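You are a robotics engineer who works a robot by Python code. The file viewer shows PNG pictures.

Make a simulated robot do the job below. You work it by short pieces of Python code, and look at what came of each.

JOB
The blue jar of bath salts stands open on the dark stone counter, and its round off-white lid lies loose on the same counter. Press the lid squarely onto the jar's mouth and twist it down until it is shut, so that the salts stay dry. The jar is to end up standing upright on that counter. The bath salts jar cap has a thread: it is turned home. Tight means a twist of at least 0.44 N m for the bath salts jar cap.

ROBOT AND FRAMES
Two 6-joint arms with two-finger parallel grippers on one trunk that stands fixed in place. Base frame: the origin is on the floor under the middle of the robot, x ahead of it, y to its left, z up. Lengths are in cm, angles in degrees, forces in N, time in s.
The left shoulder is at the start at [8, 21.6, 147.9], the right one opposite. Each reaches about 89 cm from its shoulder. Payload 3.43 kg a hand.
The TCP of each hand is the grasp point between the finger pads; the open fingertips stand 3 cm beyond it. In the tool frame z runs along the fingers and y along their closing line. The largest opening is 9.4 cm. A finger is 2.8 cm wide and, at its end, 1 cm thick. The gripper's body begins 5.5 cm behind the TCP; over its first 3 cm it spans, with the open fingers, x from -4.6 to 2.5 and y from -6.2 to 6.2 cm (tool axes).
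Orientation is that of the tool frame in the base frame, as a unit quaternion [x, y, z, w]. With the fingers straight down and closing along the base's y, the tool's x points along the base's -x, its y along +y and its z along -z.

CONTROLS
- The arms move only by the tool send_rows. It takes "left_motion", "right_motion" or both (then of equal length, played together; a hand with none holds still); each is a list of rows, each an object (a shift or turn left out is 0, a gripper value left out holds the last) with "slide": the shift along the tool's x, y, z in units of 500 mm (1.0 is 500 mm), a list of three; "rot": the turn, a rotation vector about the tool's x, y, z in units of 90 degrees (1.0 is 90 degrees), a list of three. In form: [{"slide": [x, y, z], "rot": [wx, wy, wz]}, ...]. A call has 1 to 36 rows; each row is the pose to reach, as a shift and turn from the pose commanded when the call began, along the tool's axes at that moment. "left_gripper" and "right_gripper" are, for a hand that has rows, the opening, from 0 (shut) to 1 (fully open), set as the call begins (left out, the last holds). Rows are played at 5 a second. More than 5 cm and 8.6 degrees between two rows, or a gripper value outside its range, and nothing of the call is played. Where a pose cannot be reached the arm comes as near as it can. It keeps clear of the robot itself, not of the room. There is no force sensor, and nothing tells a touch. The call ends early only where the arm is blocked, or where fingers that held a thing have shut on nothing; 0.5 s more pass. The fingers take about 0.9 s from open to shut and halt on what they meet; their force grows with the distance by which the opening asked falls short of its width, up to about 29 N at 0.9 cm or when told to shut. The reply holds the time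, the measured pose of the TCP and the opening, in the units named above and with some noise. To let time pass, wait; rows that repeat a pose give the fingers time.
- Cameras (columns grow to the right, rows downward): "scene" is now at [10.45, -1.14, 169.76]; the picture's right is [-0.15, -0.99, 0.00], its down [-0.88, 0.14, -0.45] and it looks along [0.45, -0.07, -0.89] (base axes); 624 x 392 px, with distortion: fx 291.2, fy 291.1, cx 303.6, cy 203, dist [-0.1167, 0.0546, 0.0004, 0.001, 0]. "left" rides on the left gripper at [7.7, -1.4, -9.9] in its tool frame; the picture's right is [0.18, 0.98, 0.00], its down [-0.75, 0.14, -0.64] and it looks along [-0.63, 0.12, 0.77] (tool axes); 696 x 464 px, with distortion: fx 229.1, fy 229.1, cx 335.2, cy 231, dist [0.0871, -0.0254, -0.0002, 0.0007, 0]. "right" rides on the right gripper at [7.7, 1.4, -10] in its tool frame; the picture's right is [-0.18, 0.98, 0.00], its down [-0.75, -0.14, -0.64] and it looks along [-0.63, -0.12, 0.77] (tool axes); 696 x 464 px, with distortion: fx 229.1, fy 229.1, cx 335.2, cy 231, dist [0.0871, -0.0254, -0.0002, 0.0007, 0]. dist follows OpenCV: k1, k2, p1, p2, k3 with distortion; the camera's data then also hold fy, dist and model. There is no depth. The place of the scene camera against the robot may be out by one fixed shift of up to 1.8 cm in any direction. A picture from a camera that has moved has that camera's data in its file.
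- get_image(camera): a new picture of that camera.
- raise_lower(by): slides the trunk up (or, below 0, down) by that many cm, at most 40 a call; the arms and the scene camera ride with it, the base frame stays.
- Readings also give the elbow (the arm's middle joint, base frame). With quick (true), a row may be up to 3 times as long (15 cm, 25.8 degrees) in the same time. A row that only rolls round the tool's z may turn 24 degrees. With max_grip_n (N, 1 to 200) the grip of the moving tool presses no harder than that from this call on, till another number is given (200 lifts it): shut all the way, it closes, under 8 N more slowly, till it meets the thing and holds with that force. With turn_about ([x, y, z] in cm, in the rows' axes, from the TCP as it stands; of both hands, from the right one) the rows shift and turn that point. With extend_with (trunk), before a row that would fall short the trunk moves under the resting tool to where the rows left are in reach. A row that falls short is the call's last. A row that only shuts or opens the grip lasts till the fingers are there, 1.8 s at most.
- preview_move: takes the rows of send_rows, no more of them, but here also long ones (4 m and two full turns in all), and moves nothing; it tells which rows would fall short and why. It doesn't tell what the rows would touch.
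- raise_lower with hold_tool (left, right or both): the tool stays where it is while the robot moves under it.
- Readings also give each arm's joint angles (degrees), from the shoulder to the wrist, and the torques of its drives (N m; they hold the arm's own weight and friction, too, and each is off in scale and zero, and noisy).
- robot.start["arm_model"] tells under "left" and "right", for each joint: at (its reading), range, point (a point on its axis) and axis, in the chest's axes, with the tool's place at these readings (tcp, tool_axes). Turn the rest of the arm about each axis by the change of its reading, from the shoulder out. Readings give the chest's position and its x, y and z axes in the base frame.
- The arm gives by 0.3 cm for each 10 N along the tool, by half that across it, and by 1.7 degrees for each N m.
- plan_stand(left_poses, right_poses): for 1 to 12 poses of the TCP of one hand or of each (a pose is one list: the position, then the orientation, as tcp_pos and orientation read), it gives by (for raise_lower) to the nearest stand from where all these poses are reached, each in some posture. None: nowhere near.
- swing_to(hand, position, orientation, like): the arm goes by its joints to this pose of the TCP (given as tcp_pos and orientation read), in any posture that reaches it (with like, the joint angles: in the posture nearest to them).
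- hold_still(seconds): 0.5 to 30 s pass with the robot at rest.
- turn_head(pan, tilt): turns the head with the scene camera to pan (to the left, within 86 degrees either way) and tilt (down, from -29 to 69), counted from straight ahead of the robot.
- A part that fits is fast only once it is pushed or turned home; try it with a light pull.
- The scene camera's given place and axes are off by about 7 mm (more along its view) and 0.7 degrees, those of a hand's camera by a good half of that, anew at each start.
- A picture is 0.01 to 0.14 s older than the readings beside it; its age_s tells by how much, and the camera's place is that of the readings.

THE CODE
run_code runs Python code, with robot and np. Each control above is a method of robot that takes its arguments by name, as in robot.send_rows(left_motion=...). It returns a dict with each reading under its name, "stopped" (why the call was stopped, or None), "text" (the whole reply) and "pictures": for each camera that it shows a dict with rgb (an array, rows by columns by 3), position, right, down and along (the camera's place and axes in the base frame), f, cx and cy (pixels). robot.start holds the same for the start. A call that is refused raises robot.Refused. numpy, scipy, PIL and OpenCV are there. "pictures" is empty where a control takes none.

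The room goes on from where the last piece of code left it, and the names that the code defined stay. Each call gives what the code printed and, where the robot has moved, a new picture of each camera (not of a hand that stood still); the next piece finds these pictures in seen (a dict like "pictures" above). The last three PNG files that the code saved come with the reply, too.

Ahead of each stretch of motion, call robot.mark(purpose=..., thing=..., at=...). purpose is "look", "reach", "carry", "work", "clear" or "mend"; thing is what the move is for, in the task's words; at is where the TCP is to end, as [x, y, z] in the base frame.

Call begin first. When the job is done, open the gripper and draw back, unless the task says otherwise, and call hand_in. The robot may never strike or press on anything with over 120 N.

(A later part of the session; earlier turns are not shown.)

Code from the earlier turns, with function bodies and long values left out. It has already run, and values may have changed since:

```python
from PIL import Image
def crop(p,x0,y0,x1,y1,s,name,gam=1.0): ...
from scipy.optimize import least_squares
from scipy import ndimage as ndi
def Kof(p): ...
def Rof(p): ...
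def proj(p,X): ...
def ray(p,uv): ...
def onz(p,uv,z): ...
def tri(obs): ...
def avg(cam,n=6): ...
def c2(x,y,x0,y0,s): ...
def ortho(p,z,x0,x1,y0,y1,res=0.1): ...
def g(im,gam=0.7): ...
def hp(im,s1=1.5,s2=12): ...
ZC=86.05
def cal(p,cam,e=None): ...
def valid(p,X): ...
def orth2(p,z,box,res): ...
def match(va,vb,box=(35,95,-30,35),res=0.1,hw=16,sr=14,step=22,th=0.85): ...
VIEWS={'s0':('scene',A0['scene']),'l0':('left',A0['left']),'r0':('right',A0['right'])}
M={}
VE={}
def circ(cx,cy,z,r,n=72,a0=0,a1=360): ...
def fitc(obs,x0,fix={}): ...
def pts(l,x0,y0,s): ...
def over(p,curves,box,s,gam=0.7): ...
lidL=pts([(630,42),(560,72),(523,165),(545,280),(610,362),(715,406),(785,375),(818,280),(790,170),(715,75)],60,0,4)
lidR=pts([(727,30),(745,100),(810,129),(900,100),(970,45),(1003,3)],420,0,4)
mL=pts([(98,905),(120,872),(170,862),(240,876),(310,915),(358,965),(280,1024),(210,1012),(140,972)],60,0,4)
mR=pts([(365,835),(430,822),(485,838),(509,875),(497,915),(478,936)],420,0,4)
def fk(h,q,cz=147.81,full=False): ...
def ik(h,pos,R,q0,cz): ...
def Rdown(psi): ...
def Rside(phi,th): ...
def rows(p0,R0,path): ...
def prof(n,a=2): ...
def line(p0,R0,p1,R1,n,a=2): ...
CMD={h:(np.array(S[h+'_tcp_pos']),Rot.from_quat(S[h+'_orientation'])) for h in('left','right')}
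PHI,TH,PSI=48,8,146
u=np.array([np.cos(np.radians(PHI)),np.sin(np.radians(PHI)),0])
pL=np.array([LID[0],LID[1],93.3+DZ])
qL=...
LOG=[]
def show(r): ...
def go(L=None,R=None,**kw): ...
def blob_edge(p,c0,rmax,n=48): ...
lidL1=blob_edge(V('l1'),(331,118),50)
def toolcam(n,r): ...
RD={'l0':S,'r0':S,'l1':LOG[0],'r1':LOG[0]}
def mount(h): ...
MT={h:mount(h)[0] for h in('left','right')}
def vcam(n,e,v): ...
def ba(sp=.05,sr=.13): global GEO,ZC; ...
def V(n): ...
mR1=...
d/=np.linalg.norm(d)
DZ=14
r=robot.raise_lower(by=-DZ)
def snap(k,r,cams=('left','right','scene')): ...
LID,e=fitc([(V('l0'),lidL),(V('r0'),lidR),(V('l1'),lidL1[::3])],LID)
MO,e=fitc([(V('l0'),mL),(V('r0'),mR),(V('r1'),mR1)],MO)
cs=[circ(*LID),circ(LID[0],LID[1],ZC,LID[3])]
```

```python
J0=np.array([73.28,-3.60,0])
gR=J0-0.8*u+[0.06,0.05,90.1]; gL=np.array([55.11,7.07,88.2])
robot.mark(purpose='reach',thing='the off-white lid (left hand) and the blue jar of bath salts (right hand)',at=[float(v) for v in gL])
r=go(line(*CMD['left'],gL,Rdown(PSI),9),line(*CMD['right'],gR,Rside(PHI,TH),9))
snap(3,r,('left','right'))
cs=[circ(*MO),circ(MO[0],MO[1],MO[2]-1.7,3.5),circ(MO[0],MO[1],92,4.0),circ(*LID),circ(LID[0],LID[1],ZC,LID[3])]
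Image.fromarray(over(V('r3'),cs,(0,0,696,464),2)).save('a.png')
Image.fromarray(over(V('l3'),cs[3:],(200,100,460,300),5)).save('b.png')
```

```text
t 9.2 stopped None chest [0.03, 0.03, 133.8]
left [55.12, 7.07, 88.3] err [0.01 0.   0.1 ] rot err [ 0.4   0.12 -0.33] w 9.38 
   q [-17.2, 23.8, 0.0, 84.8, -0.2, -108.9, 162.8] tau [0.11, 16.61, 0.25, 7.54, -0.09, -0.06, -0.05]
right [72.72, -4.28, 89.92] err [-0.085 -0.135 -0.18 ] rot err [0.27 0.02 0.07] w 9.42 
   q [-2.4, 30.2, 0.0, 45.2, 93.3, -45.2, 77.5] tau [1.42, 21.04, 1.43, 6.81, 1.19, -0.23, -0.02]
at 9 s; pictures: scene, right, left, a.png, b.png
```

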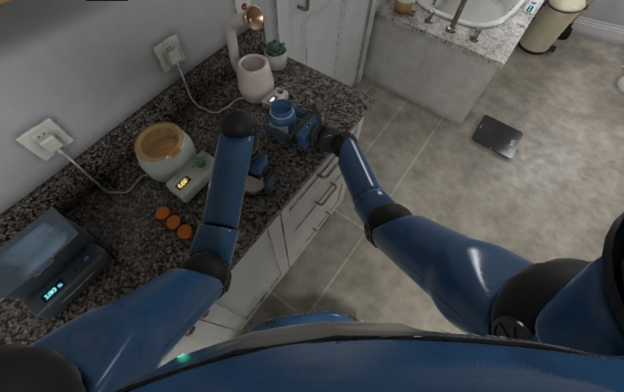

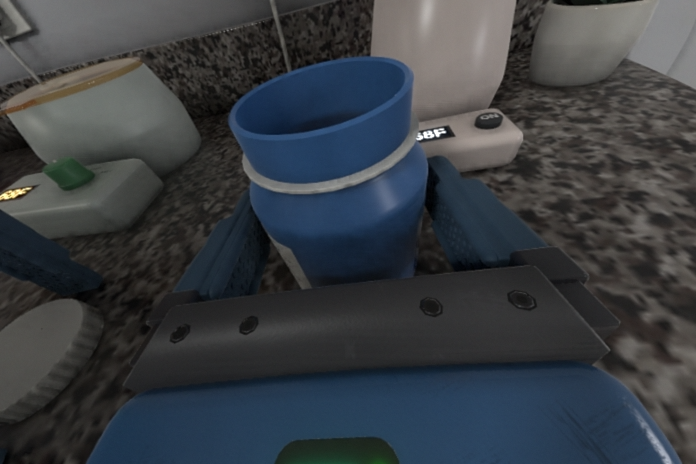

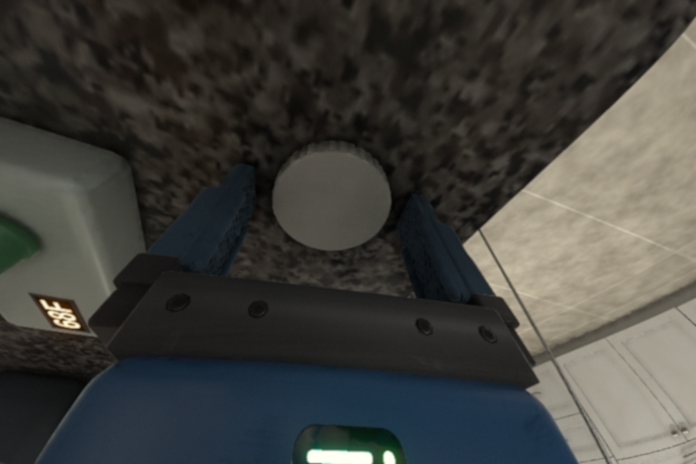

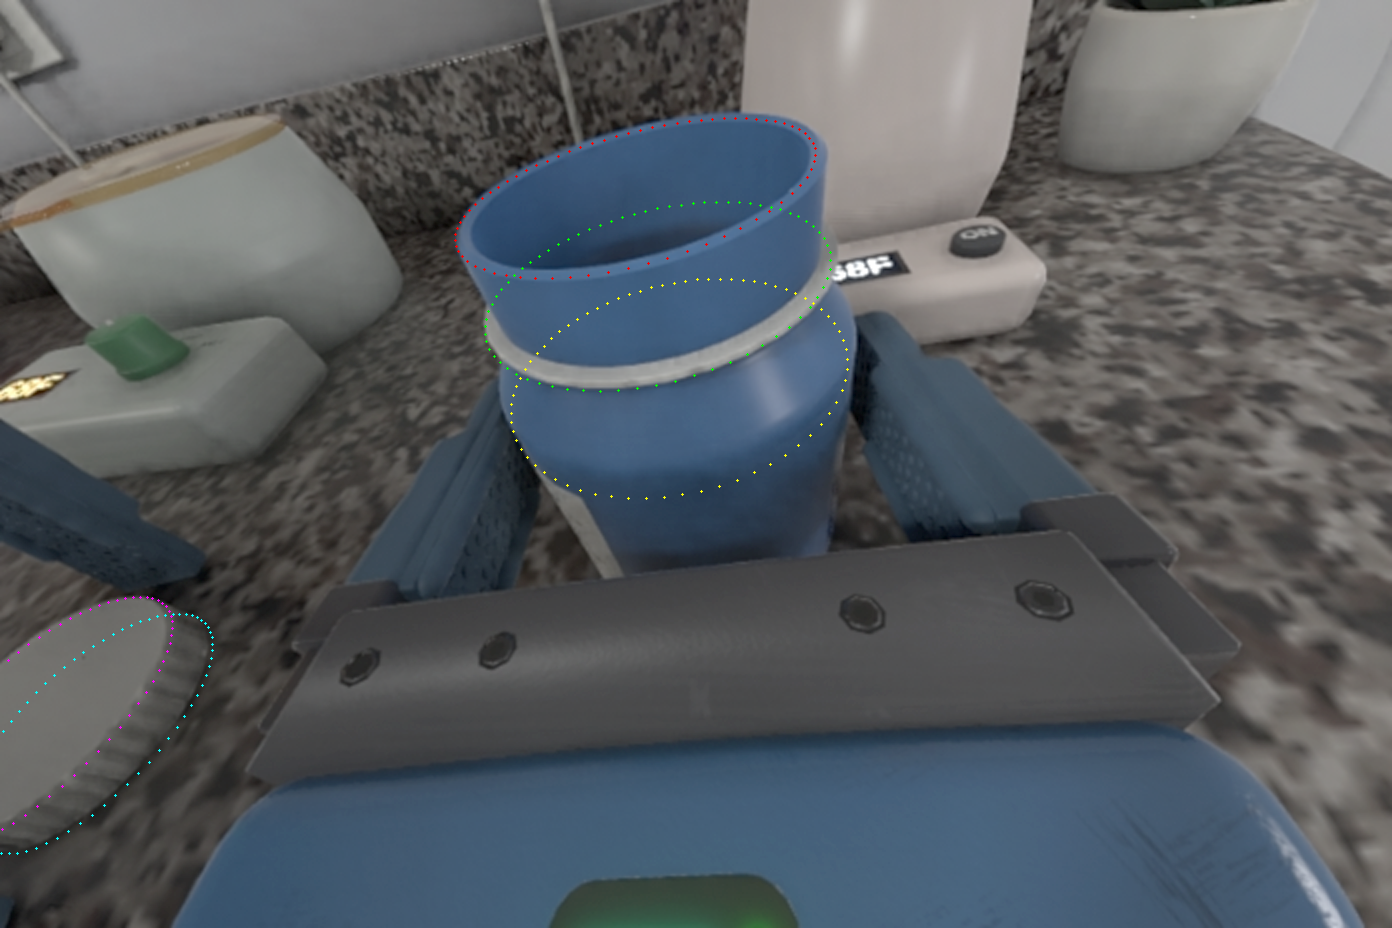

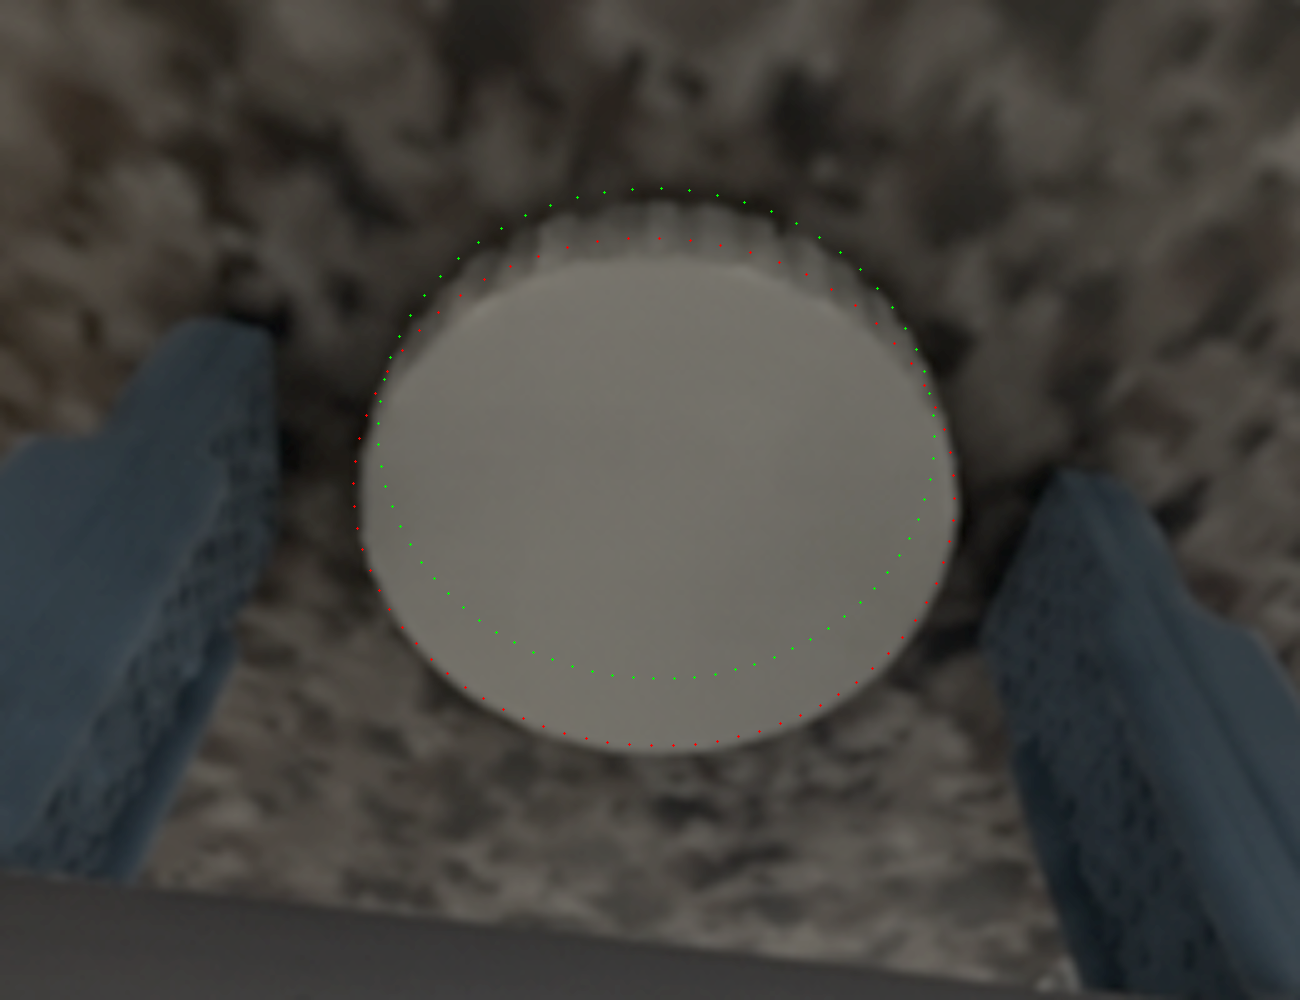

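```python
for pr in[('l3','l2'),('l3','l1'),('l3','r2'),('l3','r0'),('r3','r2'),('r3','r1')]:
    M[pr]=match(*pr,step=24)
ba()
def refine(p,curve,w=4,sign=0,ch=None):
    uv=proj(p,curve); a=p['rgb'].astype(float); a=a.mean(2) if ch is None else ch(a)
    t=np.gradient(uv,axis=0); n=np.c_[t[:,1],-t[:,0]]; n/=np.linalg.norm(n,axis=1,keepdims=True)
    s=np.arange(-w,w+.01,.1); out=[]
    for k in range(len(uv)):
        v=ndi.map_coordinates(a,[uv[k,1]+s*n[k,1],uv[k,0]+s*n[k,0]],order=1,mode='nearest')
        gq=ndi.gaussian_filter1d(v,6,order=1); gq=np.abs(gq) if sign==0 else gq*sign
        out.append(uv[k]+s[gq.argmax()]*n[k])
    return np.array(out)
e3=pts([(660,256),(550,270),(460,317),(400,385),(362,490),(385,600),(470,695),(560,738),(665,753),(770,735),(880,670),(945,580),(958,505),(915,395),(850,320),(760,272)],200,100,5)
e2=pts([(385,138),(270,160),(160,235),(86,400),(120,545),(240,660),(395,701),(540,660),(660,550),(699,410),(630,250),(520,168)],262,105,6)
er2=pts([(530,168),(600,185),(617,235),(560,340),(450,438),(320,515),(150,563),(85,545),(68,490),(130,385),(250,280),(400,197)],60,185,6)
LID2,e=fitc([(V('l3'),e3),(V('l2'),e2),(V('r2'),er2)],LID);print('lid',LID2,e)
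print('lid in tool',fitc([(cal(MT['left'],'left'),e3)],[0,0,1.8,3.5],fix={2:88.3+VE['l3'][2]-LID2[2]}))
```

```text
l0 r0 133 0.009; l0 s0 30 0.024; r0 s0 108 0.02; l1 l0 31 0.015; l1 r0 16 0.015; l1 s1 25 0.016; r1 r0 78 0.017; r1 l0 63 0.017; r1 s0 72 0.02; l2 l0 6 0.011; l2 l1 25 0.011; l2 r0 5 0.006; l2 r2 9 0.016; r2 r1 30 0.012; r2 r0 47 0.011; r2 l0 32 0.011; s2 s0 52 0.024; r2 s2 29 0.02; l3 l2 20 0.011; l3 l1 18 0.013; l3 r2 8 0.022; l3 r0 8 0.02; r3 r2 38 0.009; r3 r1 1 0.013; 
 left [-0.1  0.8 -1.1 -0.3  1.   0.4 -1.6  0.8 -0.   0.  -0.1  0.1  0.  -0.2  0.1  0.1]

 right [ 1.7 -0.4 -0.1 -0.   2.7  1.6 -1.4  2.7 -0.1 -0.1  0.1  0.   0.   0.1 -0.1 -0.1]
scene [-0.504 -0.663 -1.271 -0.03  -0.047  0.36 ] sd [0.084 0.078 0.118 0.084 0.085 0.093]
left [ 0.2   -0.15   0.058 -0.185 -0.11   0.117] sd [0.027 0.026 0.037 0.072 0.081 0.066]
right [-0.477 -0.06   0.656  0.328  0.036 -0.046] sd [0.02  0.024 0.041 0.062 0.061 0.06 ]
ZC 85.07255616145301 0.03966245872201642 GEO [ 1.438  2.669  2.549 -6.639  2.133  3.888]
s0 [ 0.014 -0.02   0.009  0.01   0.004  0.01 ]
l0 [ 0.028  0.034 -0.027 -0.035 -0.02  -0.08 ]
r0 [ 0.013  0.035 -0.023  0.056  0.133 -0.059]
l1 [ 0.017 -0.042 -0.03  -0.052 -0.022  0.033]
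r1 [-0.009 -0.065  0.036 -0.039  0.034  0.012]
s1 [-0.004  0.001  0.006 -0.001 -0.002  0.001]
l2 [-0.029 -0.064  0.076  0.03   0.063  0.011]
r2 [-0.056  0.038  0.092 -0.063  0.076  0.07 ]
s2 [-0.01   0.02  -0.012 -0.026 -0.003  0.015]
l3 [ 0.058  0.023 -0.07  -0.053 -0.074  0.034]
r3 [-0.022  0.042 -0.057 -0.078 -0.022  0.035]
lid [55.04   7.002 86.511  3.505] 0.02828445088940048
lid in tool (array([0.111, 0.003, 1.72 , 3.499]), np.float64(0.01929059287721363))
at 9 s; pictures: none, as the robot has not moved
```

```python
robot.mark(purpose='reach',thing='grasp the off-white lid (left hand) and the blue jar of bath salts (right hand)',at=[float(v) for v in gL])
r=go([CMD['left']],[CMD['right']],left_gripper=0,right_gripper=0)
snap(4,r,('left','right'))
mcl=lambda n: dict(cal(MT['left'],'left'),rgb=VIEWS[n][1]['rgb'])
Image.fromarray(over(mcl('l4'),[circ(0,0,1.72,3.5),circ(0,0,3.15,3.5)],(200,100,460,300),5)).save('b.png')
Image.fromarray(over(V('r4'),[circ(*MO)],(200,30,460,230),5)).save('a.png')
```

```text
t 10.4 stopped None chest [0.02, 0.02, 133.8]
left [55.09, 7.06, 88.25] err [-0.02 -0.01  0.05] rot err [ 0.22 -0.07  0.17] w 6.85 
   q [-17.2, 23.6, 0.0, 85.0, -0.3, -108.6, 163.2] tau [0.11, 15.93, 0.28, 7.13, -0.1, 0.05, -0.05]
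right [72.85, -4.13, 89.88] err [ 0.045  0.015 -0.22 ] rot err [0.1  0.04 0.26] w 8.1 
   q [-2.4, 30.4, 0.0, 44.8, 93.5, -45.3, 77.1] tau [0.65, 20.13, 1.42, 6.97, 0.97, -0.18, 0.13]
at 10 s; pictures: scene, right, left, b.png, a.png
```

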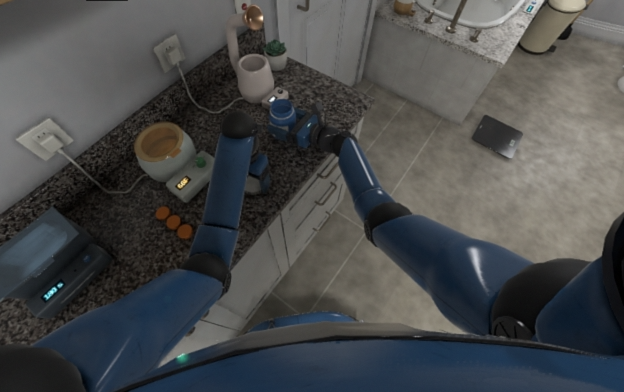

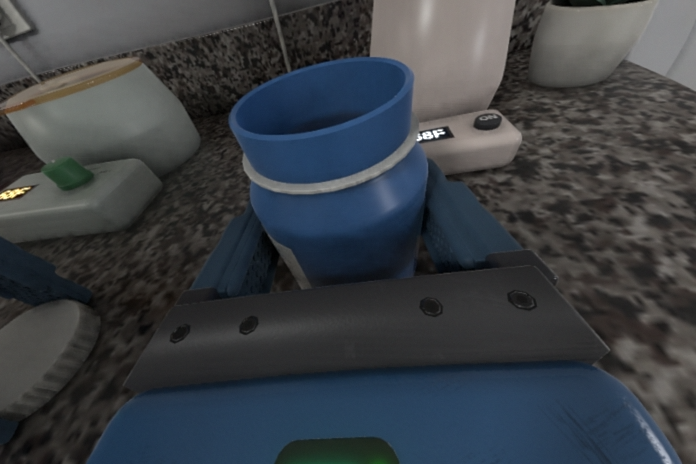

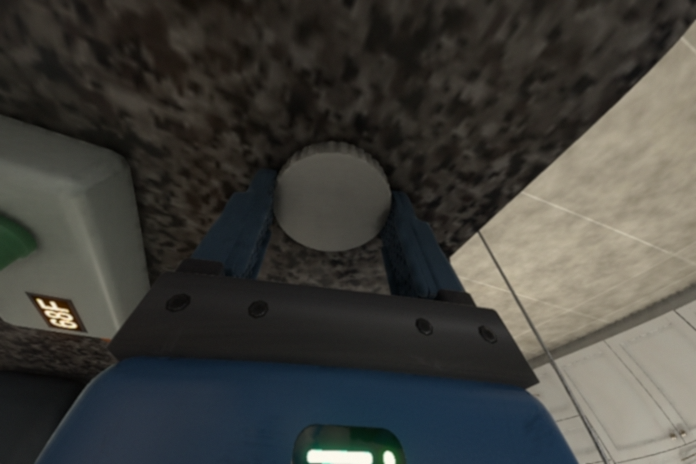

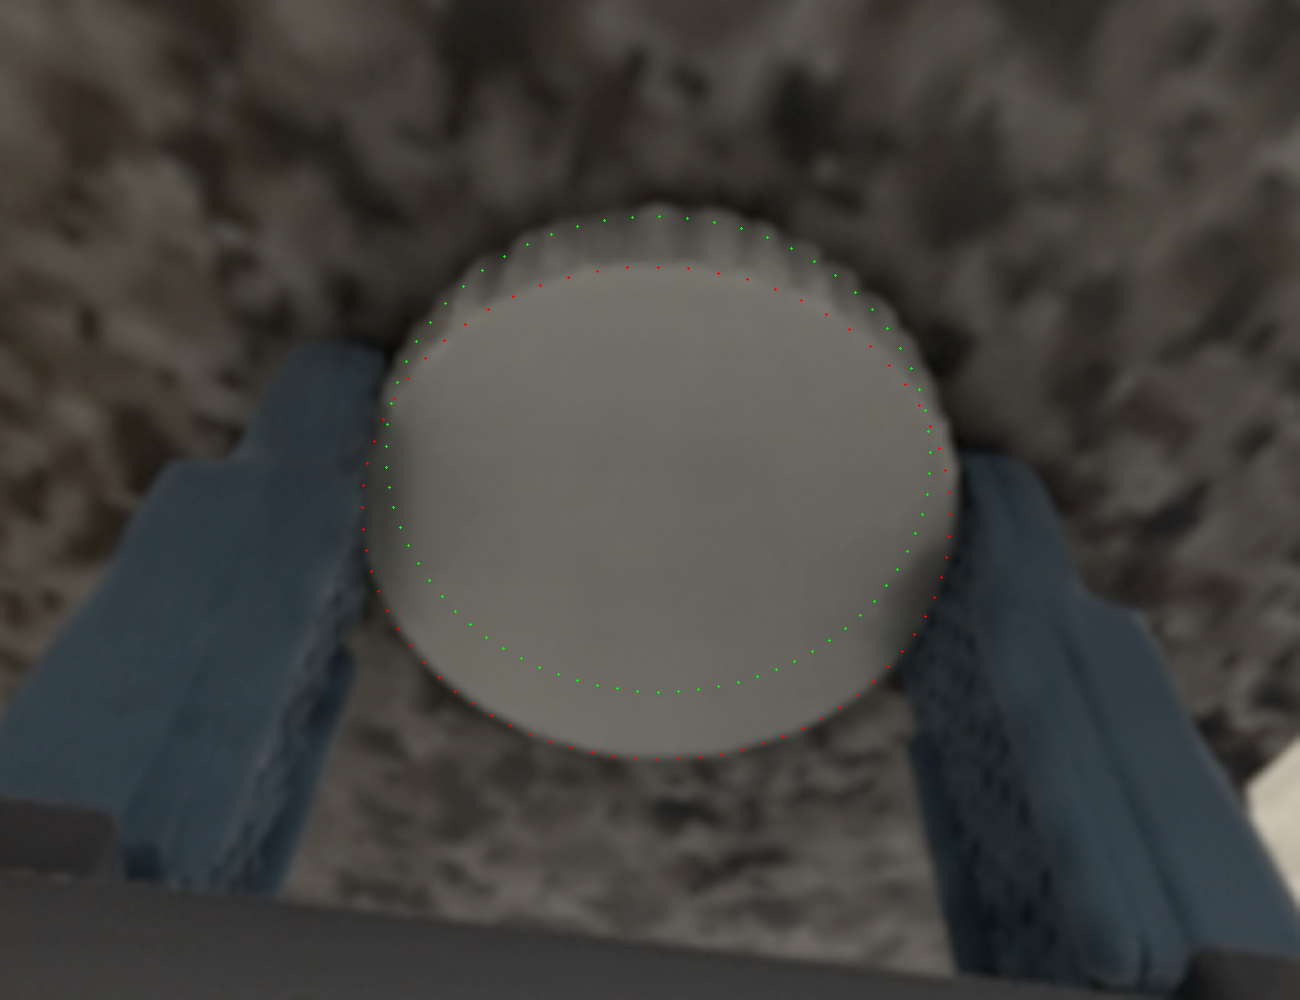

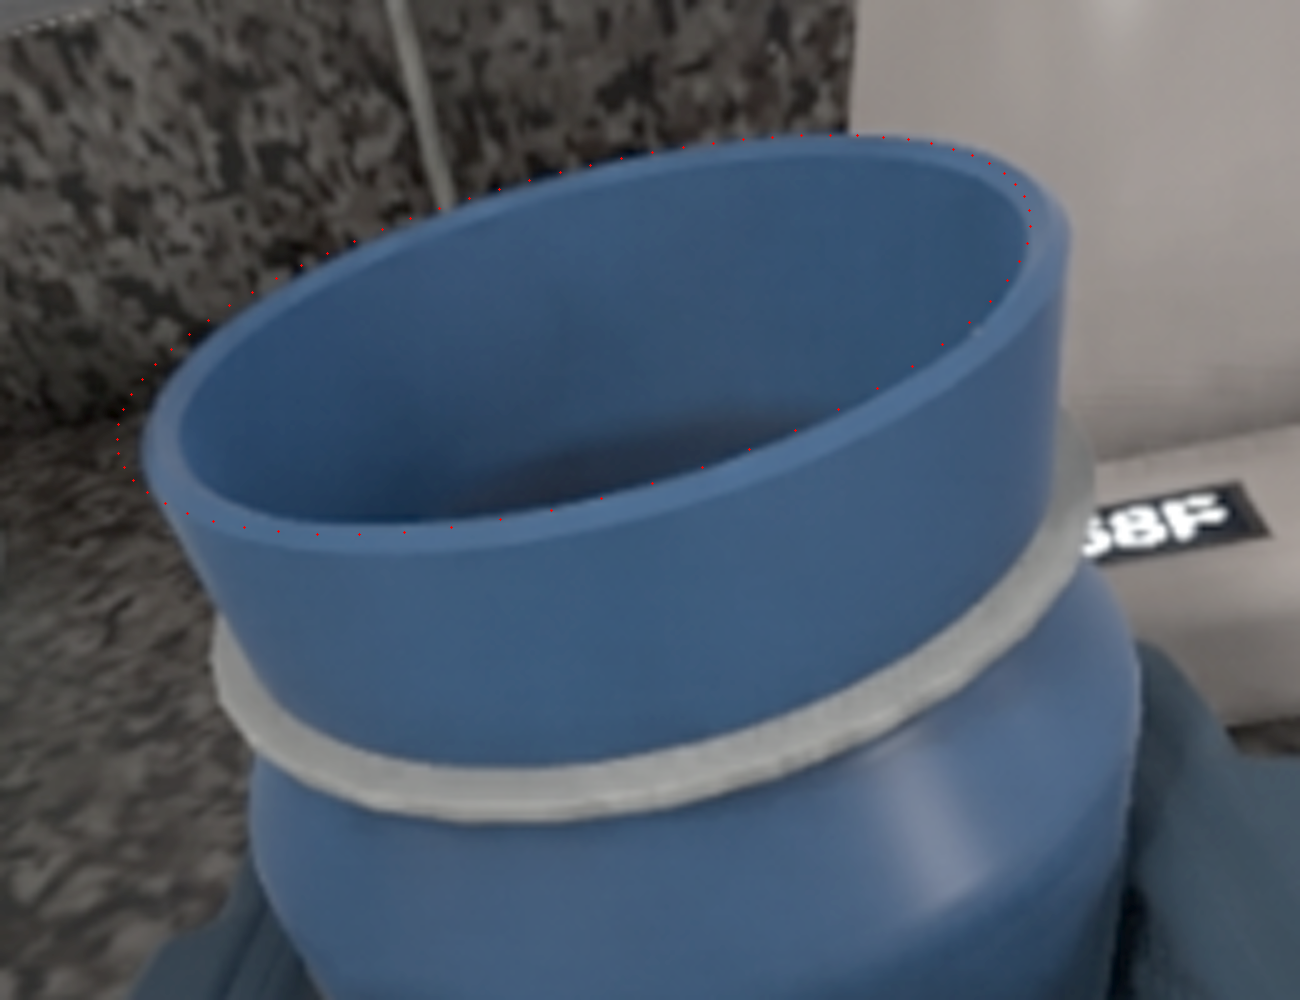

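```python
from scipy.interpolate import PchipInterpolator
cz=133.8
d=np.array([7.96,21.56,0])-J0; d/=np.linalg.norm(d); J1=J0+4.5*d
N=20
a=CMD['left'][0].copy(); b=J1+[0.03,0.03,100.7]; D=np.linalg.norm((b-a)[:2]); e=(b-a)*[1,1,0]/D
wp=np.array([[0,88.2],[0.3,89.8],[3.5,93.4],[7.5,98.0],[11,100.5],[D,100.7]])
sl=np.r_[0,np.cumsum(np.linalg.norm(np.diff(wp,axis=0),axis=1))]; f=PchipInterpolator(sl/sl[-1],wp)
pathL=[(np.r_[(a+e*f(s)[0])[:2],f(s)[1]],Rdown(PSI)) for s in prof(N)]
a=CMD['right'][0].copy(); sR=np.r_[np.zeros(10),prof(9),1]; hR=np.r_[np.zeros(9),.3,.6,.7,.7,.7,.7,.7,.7,.6,.3,0]
pathR=[(a+4.5*d*s+[0,0,h],Rside(PHI,TH)) for s,h in zip(sR,hR)]
q=r['left_joint angles']
for (p,R),(pr_,_) in zip(pathL,pathR):
    q,er=ik('left',p,R,q,cz); jj=J0+(pr_-a)
    print(p.round(1),q.round(1),'dist',np.linalg.norm((p-jj)[:2]).round(1),'gap',(p[2]-3.15-95.95-jj[2]).round(1))
print(robot.preview_move(left_motion=rows(*CMD['left'],pathL),right_motion=rows(*CMD['right'],pathR))['text'])
```

```text
[55.1  7.  88.6] [ -17.1   24.1    0.    85.     0.  -109.1  163.1] dist 21.0 gap -10.5
[55.3  7.  89.5] [ -17.2   24.6    0.    85.7    0.  -110.3  163.2] dist 20.9 gap -9.6
[55.7  6.7 90.5] [ -17.3   25.7    0.    85.9    0.  -111.6  163.3] dist 20.4 gap -8.6
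[56.3  6.3 91.5] [ -17.5   27.4    0.    84.9    0.  -112.3  163.5] dist 19.6 gap -7.6
[57.1  5.8 92.4] [ -17.8   29.3    0.    83.4    0.  -112.7  163.8] dist 18.7 gap -6.7
[57.9  5.2 93.3] [ -18.1   31.2    0.    81.9    0.  -113.1  164.1] dist 17.7 gap -5.8
[58.6  4.8 94.2] [ -18.3   32.9    0.    80.7    0.  -113.6  164.3] dist 16.9 gap -4.9
[59.3  4.4 95.2] [ -18.5   34.6    0.    79.5    0.  -114.1  164.5] dist 16.1 gap -3.9
[60.   3.9 96.2] [ -18.7   36.4    0.    78.1    0.  -114.5  164.7] dist 15.3 gap -2.9
[60.7  3.5 97.1] [ -18.9   38.2    0.    76.6    0.  -114.8  164.9] dist 14.5 gap -2.3
[61.4  3.  98. ] [ -19.1   40.1    0.    74.7    0.  -114.8  165.1] dist 13.4 gap -1.7
[62.2  2.5 98.9] [ -19.4   42.2    0.    72.5    0.  -114.7  165.4] dist 12.0 gap -0.9
[63.   2.  99.8] [ -19.6   44.4    0.    70.     0.  -114.4  165.6] dist 10.4 gap -0.0
[ 63.9   1.4 100.4] [ -19.8   46.6    0.    66.8    0.  -113.5  165.8] dist 8.7 gap 0.6
[ 64.9   0.8 100.5] [ -20.1   48.8    0.    62.9    0.  -111.7  166.1] dist 6.9 gap 0.7
[ 65.8   0.2 100.6] [ -20.3   51.2    0.    58.3    0.  -109.5  166.3] dist 5.1 gap 0.8
[ 66.9  -0.5 100.7] [ -20.5   53.9    0.    52.9    0.  -106.9  166.5] dist 3.3 gap 0.9
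[ 68.   -1.2 100.7] [ -20.8   57.2    0.    46.4    0.  -103.6  166.8] dist 1.6 gap 1.0
[ 68.7  -1.7 100.7] [ -21.    59.8    0.    41.1    0.  -100.9  167. ] dist 0.5 gap 1.3
[ 69.1  -2.  100.7] [-21.   61.4   0.   37.9   0.  -99.3 167. ] dist 0.0 gap 1.6
every row is in reach
at 10 s; pictures: scene
```

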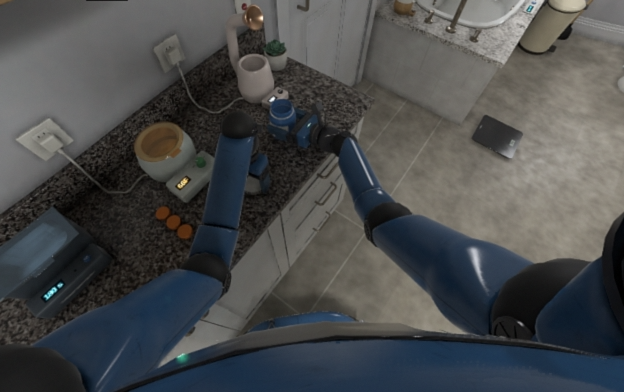

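```python
a=CMD['left'][0].copy()
wp=np.array([[0,88.2],[0.3,89.8],[3.5,93.2],[7.5,97.5],[11.3,100.9],[D,100.9]])
sl=np.r_[0,np.cumsum(np.linalg.norm(np.diff(wp,axis=0),axis=1))]; f=PchipInterpolator(sl/sl[-1],wp)
pathL=[(np.r_[(a+e*f(s)[0])[:2],f(s)[1]],Rdown(PSI)) for s in prof(N)]
robot.mark(purpose='carry',thing='the off-white lid to the mouth of the blue jar, and the jar within reach',at=[float(v) for v in pathL[-1][0]])
r=go(pathL,pathR)
snap(5,r)
Image.fromarray(over(mcl('l5'),[circ(0,0,1.72,3.5),circ(0,0,3.15,3.5)],(200,70,460,270),5)).save('b.png')
Image.fromarray(over(V('r5'),[circ(J1[0],J1[1],95.95,3.16)],(200,0,460,200),5)).save('a.png')
```

```text
t 14.8 stopped None chest [0.07, 0.06, 133.86]
left [68.94, -2.0, 100.96] err [-0.171 -0.047  0.06 ] rot err [ 0.08 -0.14  0.17] w 6.85 
   q [-21.2, 60.6, 0.0, 39.8, -0.3, -100.4, 167.2] tau [0.26, 24.5, 0.17, 7.53, -0.08, -0.13, -0.06]
right [68.69, -2.69, 90.01] err [ 0.085 -0.163 -0.09 ] rot err [0.17 0.07 0.18] w 8.1 
   q [-4.6, 20.8, 0.0, 60.5, 87.7, -43.1, 85.9] tau [0.62, 18.42, 1.8, 8.41, 1.11, 0.05, 0.11]
at 15 s; pictures: scene, right, left, b.png, a.png
```

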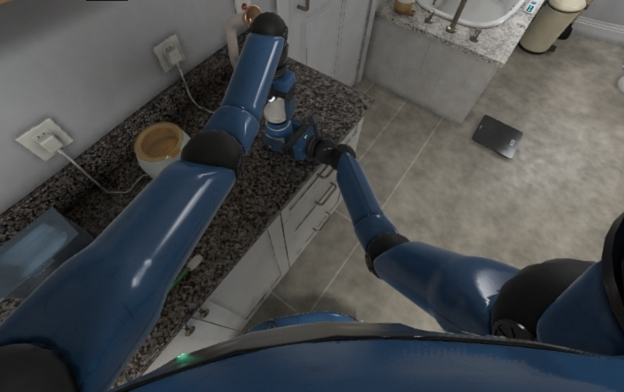

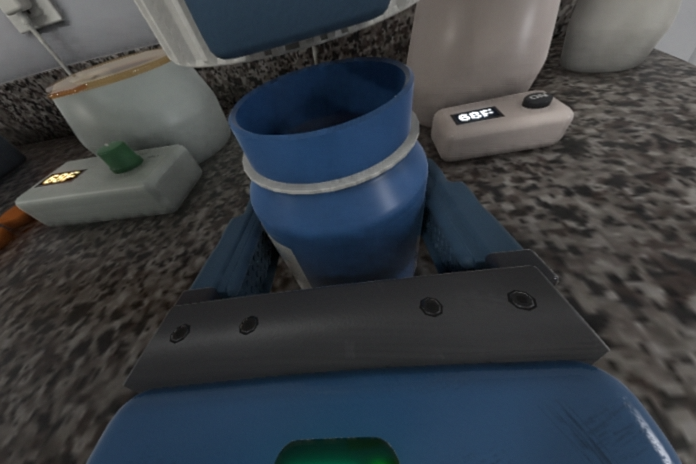

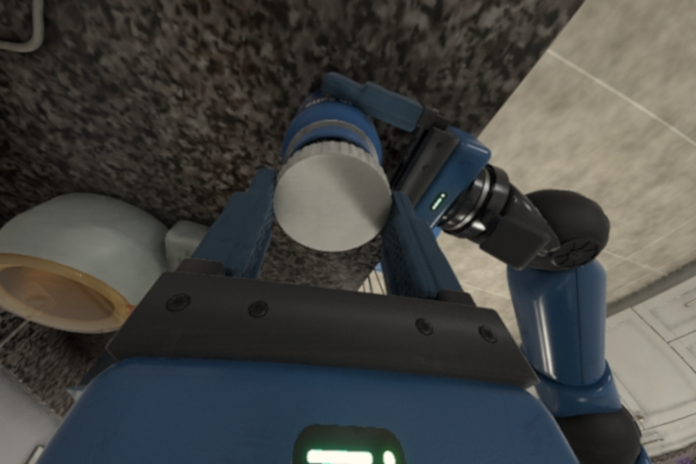

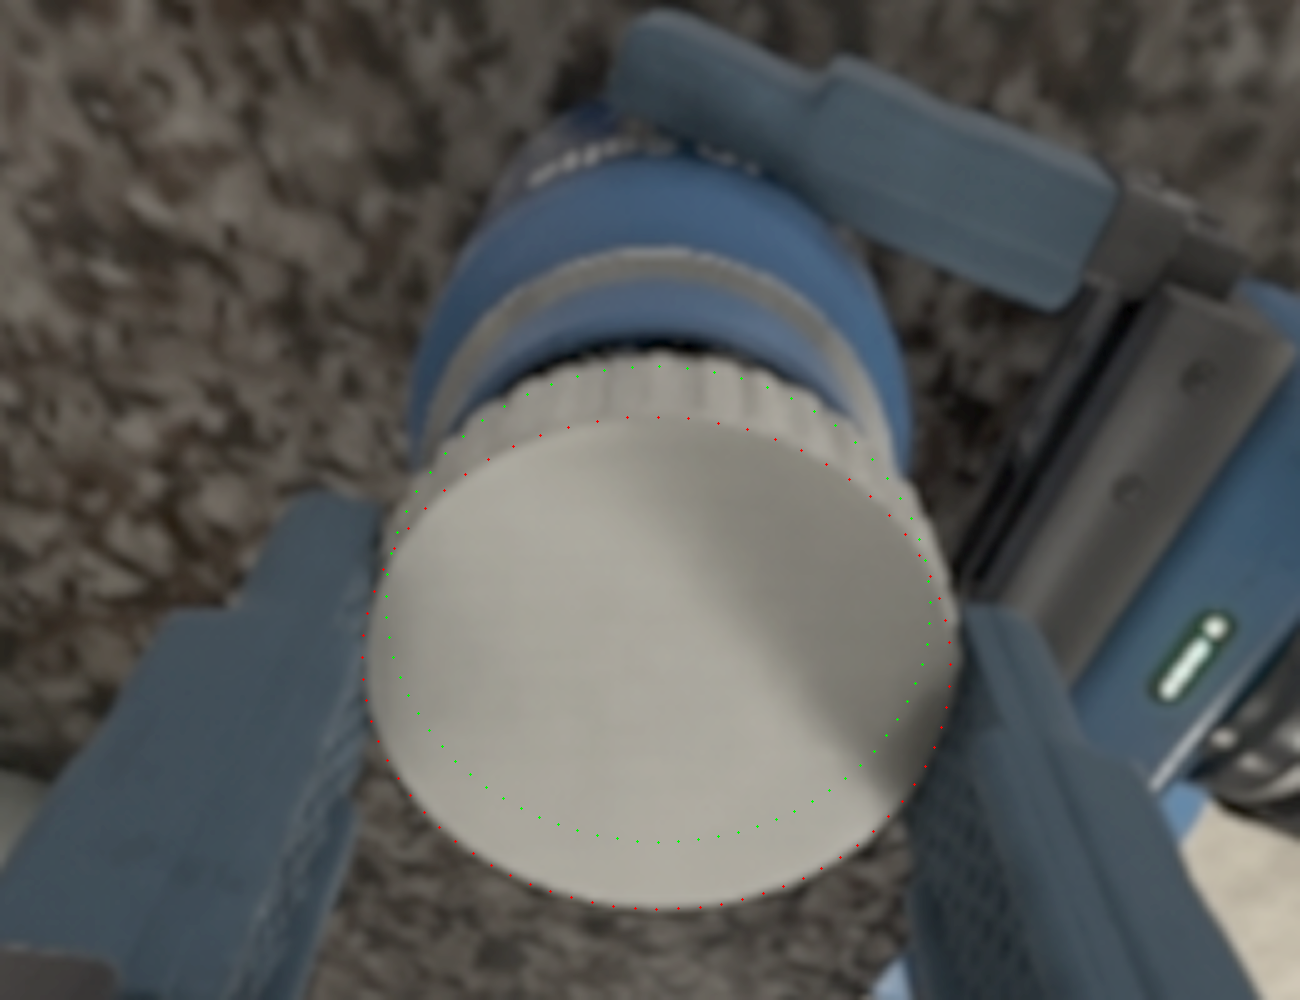

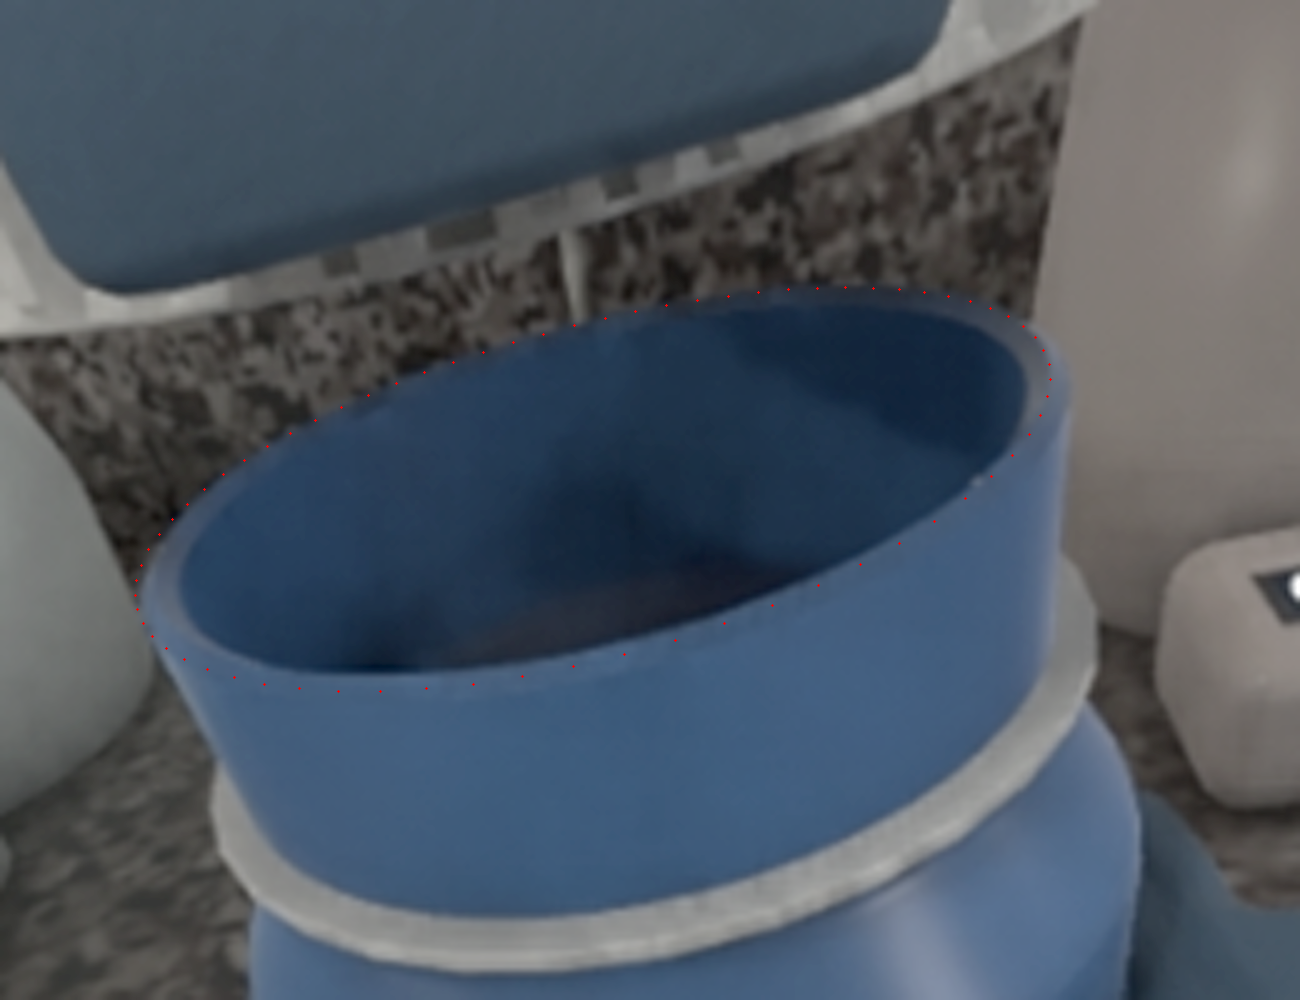

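```python
for pr in[('l5','l0'),('l5','r0'),('l5','r1'),('l5','r2'),('l5','r5'),('r5','r2'),('r5','r3'),('r4','r3'),('r5','r1')]:
    M[pr]=match(*pr,step=26)
import io,contextlib
with contextlib.redirect_stdout(io.StringIO()): ba(.06,.13)
print(ZC,{k:VE[k] for k in('l5','r5','r4')},{k:len(v) for k,v in M.items() if '5' in k[0]})
m4=pts([(142,450),(175,365),(270,292),(400,225),(560,172),(720,142),(850,134),(970,150),(1045,190),(1069,240),(1040,305),(940,385),(800,455),(640,513),(480,547),(340,553),(220,535),(160,497)],200,30,5)
m5=pts([(142,600),(175,520),(270,447),(400,382),(560,329),(720,296),(850,286),(970,300),(1045,338),(1069,385),(1040,450),(940,528),(800,598),(640,657),(480,692),(340,698),(220,680),(160,645)],200,0,5)
def fit3(p,uv,x0,r,z=None):
    def res(x):
        n=np.array([x[3],x[4],1.]); c=x[:3]; dd=ray(p,uv); o=p['position']
        P=o+dd*(((c-o)@n)/(dd@n))[:,None]; v=P-c; Q=c+v/np.linalg.norm(v,axis=1,keepdims=True)*r
        return (proj(p,Q)-uv).ravel()
    s=least_squares(res,np.r_[x0,0,0]); return s.x[:3],np.degrees(s.x[3:]),np.abs(s.fun).mean()
print('r4',fit3(V('r4'),m4,[73.3,-3.6,96],3.2)); print('r5',fit3(V('r5'),m5,[69,-2,96],3.2))
mR2=pts([(157,270),(200,215),(300,172),(450,128),(600,106),(670,110),(694,135),(640,185),(500,243),(350,285),(230,297),(175,290)],250,0,5)
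print('mouth before',fitc([(V('r4'),m4),(V('r2'),mR2),(V('r1'),mR1)],MO))
ring4=pts([(214,690),(260,760),(370,810),(500,824),(650,806),(800,758),(950,688),(1050,612),(1092,540)],200,30,5)
ring5=pts([(212,840),(260,908),(370,957),(500,971),(650,953),(800,906),(950,836),(1050,762),(1094,690)],200,0,5)
ringR2=pts([(177,430),(215,473),(320,489),(450,470),(580,428),(680,370),(718,315)],250,0,5)
ringL=pts([(425,420),(450,355),(510,295),(580,258),(660,245),(740,258),(810,300),(862,365),(887,440)],200,70,5)
rg,e=fitc([(V('r4'),ring4),(V('r2'),ringR2)],[73.3,-3.6,94.3,3.5]); print('ring before',rg,e)
print('ring both',fitc([(V('r5'),ring5),(V('l5'),ringL)],[69,-2,94.3,3.5]))
print('ring R',fitc([(V('r5'),ring5)],[69,-2,94.3,3.5],fix={3:rg[3]}))
print('ring L',fitc([(V('l5'),ringL)],[69,-2,94.3,3.5],fix={2:rg[2],3:rg[3]}))
e5=pts([(660,417),(550,435),(460,478),(400,545),(366,650),(385,745),(470,848),(560,893),(665,910),(770,893),(880,828),(945,735),(959,655),(920,555),(850,478),(760,432)],200,70,5)
lt,e=fitc([(mcl('l5'),e5)],[0,0,1.72,3.5],fix={3:3.5}); print('lid tool',lt,e, fit3(mcl('l5'),e5,[0,0,1.72],3.5),fit3(mcl('l5'),e3,[0,0,1.72],3.5))
print('lid world',fitc([(V('l5'),e5)],[69,-2,99,3.5],fix={3:3.5}))
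Image.fromarray(over(V('r5'),[circ(69.0,-2.0,97.8,3.58,180)],(110,0,450,130),4)).save('a.png')
```

```text
85.05136268314561 {'l5': array([-0.062,  0.076, -0.023,  0.066,  0.086,  0.019]), 'r5': array([ 0.037, -0.04 , -0.01 , -0.032, -0.026, -0.031]), 'r4': array([-0.043,  0.027,  0.051, -0.001, -0.001,  0.017])} {('l5', 'l0'): 33, ('l5', 'r0'): 32, ('l5', 'r1'): 27, ('l5', 'r2'): 26, ('l5', 'r5'): 5, ('r5', 'r2'): 28, ('r5', 'r3'): 14, ('r5', 'r1'): 5}
r4 (array([73.353, -3.667, 95.88 ]), array([-0.354, -0.632]), np.float64(0.37968713046730174))
r5 (array([69.168, -2.049, 95.905]), array([-0.061, -0.058]), np.float64(0.3333669644698889))
mouth before (array([73.315, -3.63 , 95.9  ,  3.239]), np.float64(0.0807225706402421))
ring before [73.423 -3.512 94.153  3.578] 0.03614587253484558
ring both (array([69.184, -2.049, 94.295,  3.553]), np.float64(0.02367308659206809))
ring R (array([69.194, -2.051, 94.317,  3.578]), np.float64(0.019311172071948473))
ring L (array([69.131, -2.017, 94.153,  3.578]), np.float64(0.023908666606828444))
lid tool [0.001 0.044 1.712 3.5  ] 0.015385329354321742 (array([0.012, 0.032, 1.685]), array([0.483, 0.627]), np.float64(0.13493035011973742)) (array([ 0.104, -0.016,  1.699]), array([0.446, 0.473]), np.float64(0.21885304187199583))
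lid world (array([68.869, -2.067, 99.118,  3.5  ]), np.float64(0.013692464806629473))
at 15 s; pictures: a.png
```

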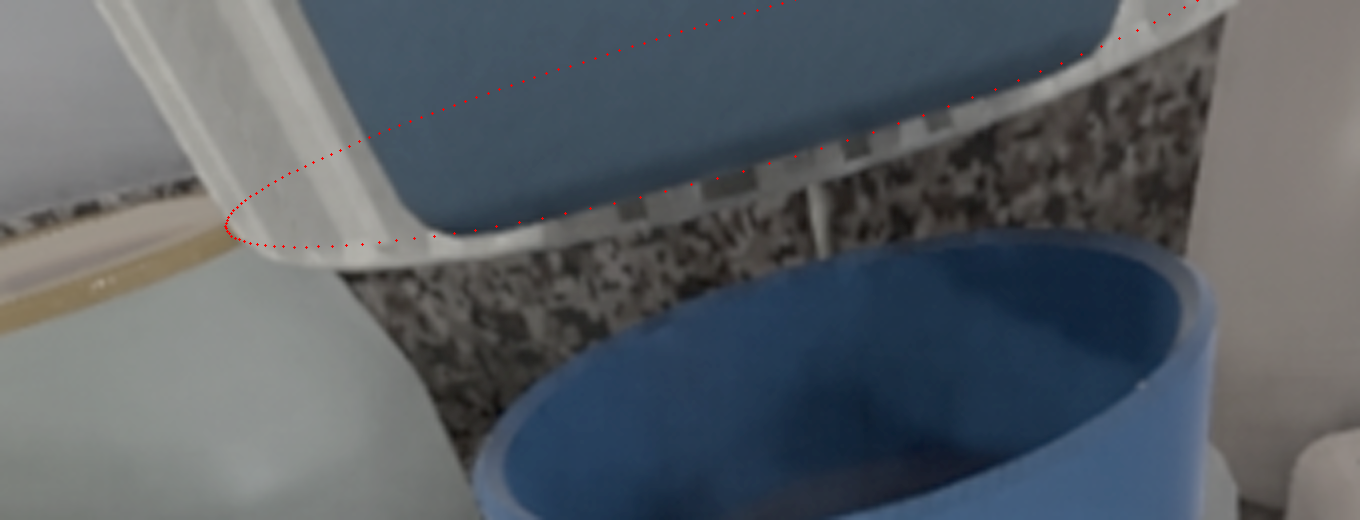

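```python
p=np.array([69.32,-1.97,99.35])
robot.mark(purpose='carry',thing='the off-white lid onto the mouth of the blue jar',at=[69.3,-2.0,98.1])
r=go(line(*CMD['left'],p,Rdown(PSI),4,1))
snap(6,r,('left','right'))
def align(n,ref,h='right'):
    pass
Image.fromarray(over(mcl('l6'),[circ(0,0,1.72,3.5),circ(0,0,3.15,3.5),circ(0,0,5.0,3.56)],(240,100,430,270),6)).save('b.png')
q=dict(V('r5'),rgb=VIEWS['r6'][1]['rgb'])
Image.fromarray(over(q,[circ(69.17,-2.05,96.15,3.56,144),circ(69.17,-2.05,97.6,3.56,144),circ(69.18,-2.05,94.3,3.56)],(150,0,470,220),4.5)).save('a.png')
```

```text
t 15.9 stopped None chest [0.04, 0.07, 133.86]
left [69.28, -1.94, 99.32] err [-0.04  0.03 -0.03] rot err [ 0.19 -0.18  0.17] w 6.85 
   q [-21.1, 61.5, 0.0, 35.3, -0.3, -96.7, 167.1] tau [0.81, 25.48, 0.21, 7.33, -0.11, 0.04, -0.08]
right [68.71, -2.69, 89.98] err [ 0.105 -0.163 -0.12 ] rot err [0.09 0.03 0.11] w 8.1 
   q [-4.6, 20.9, 0.0, 60.3, 87.8, -43.1, 85.6] tau [0.62, 17.96, 1.08, 7.11, 0.96, 0.1, 0.04]
at 16 s; pictures: scene, left, b.png, a.png
```

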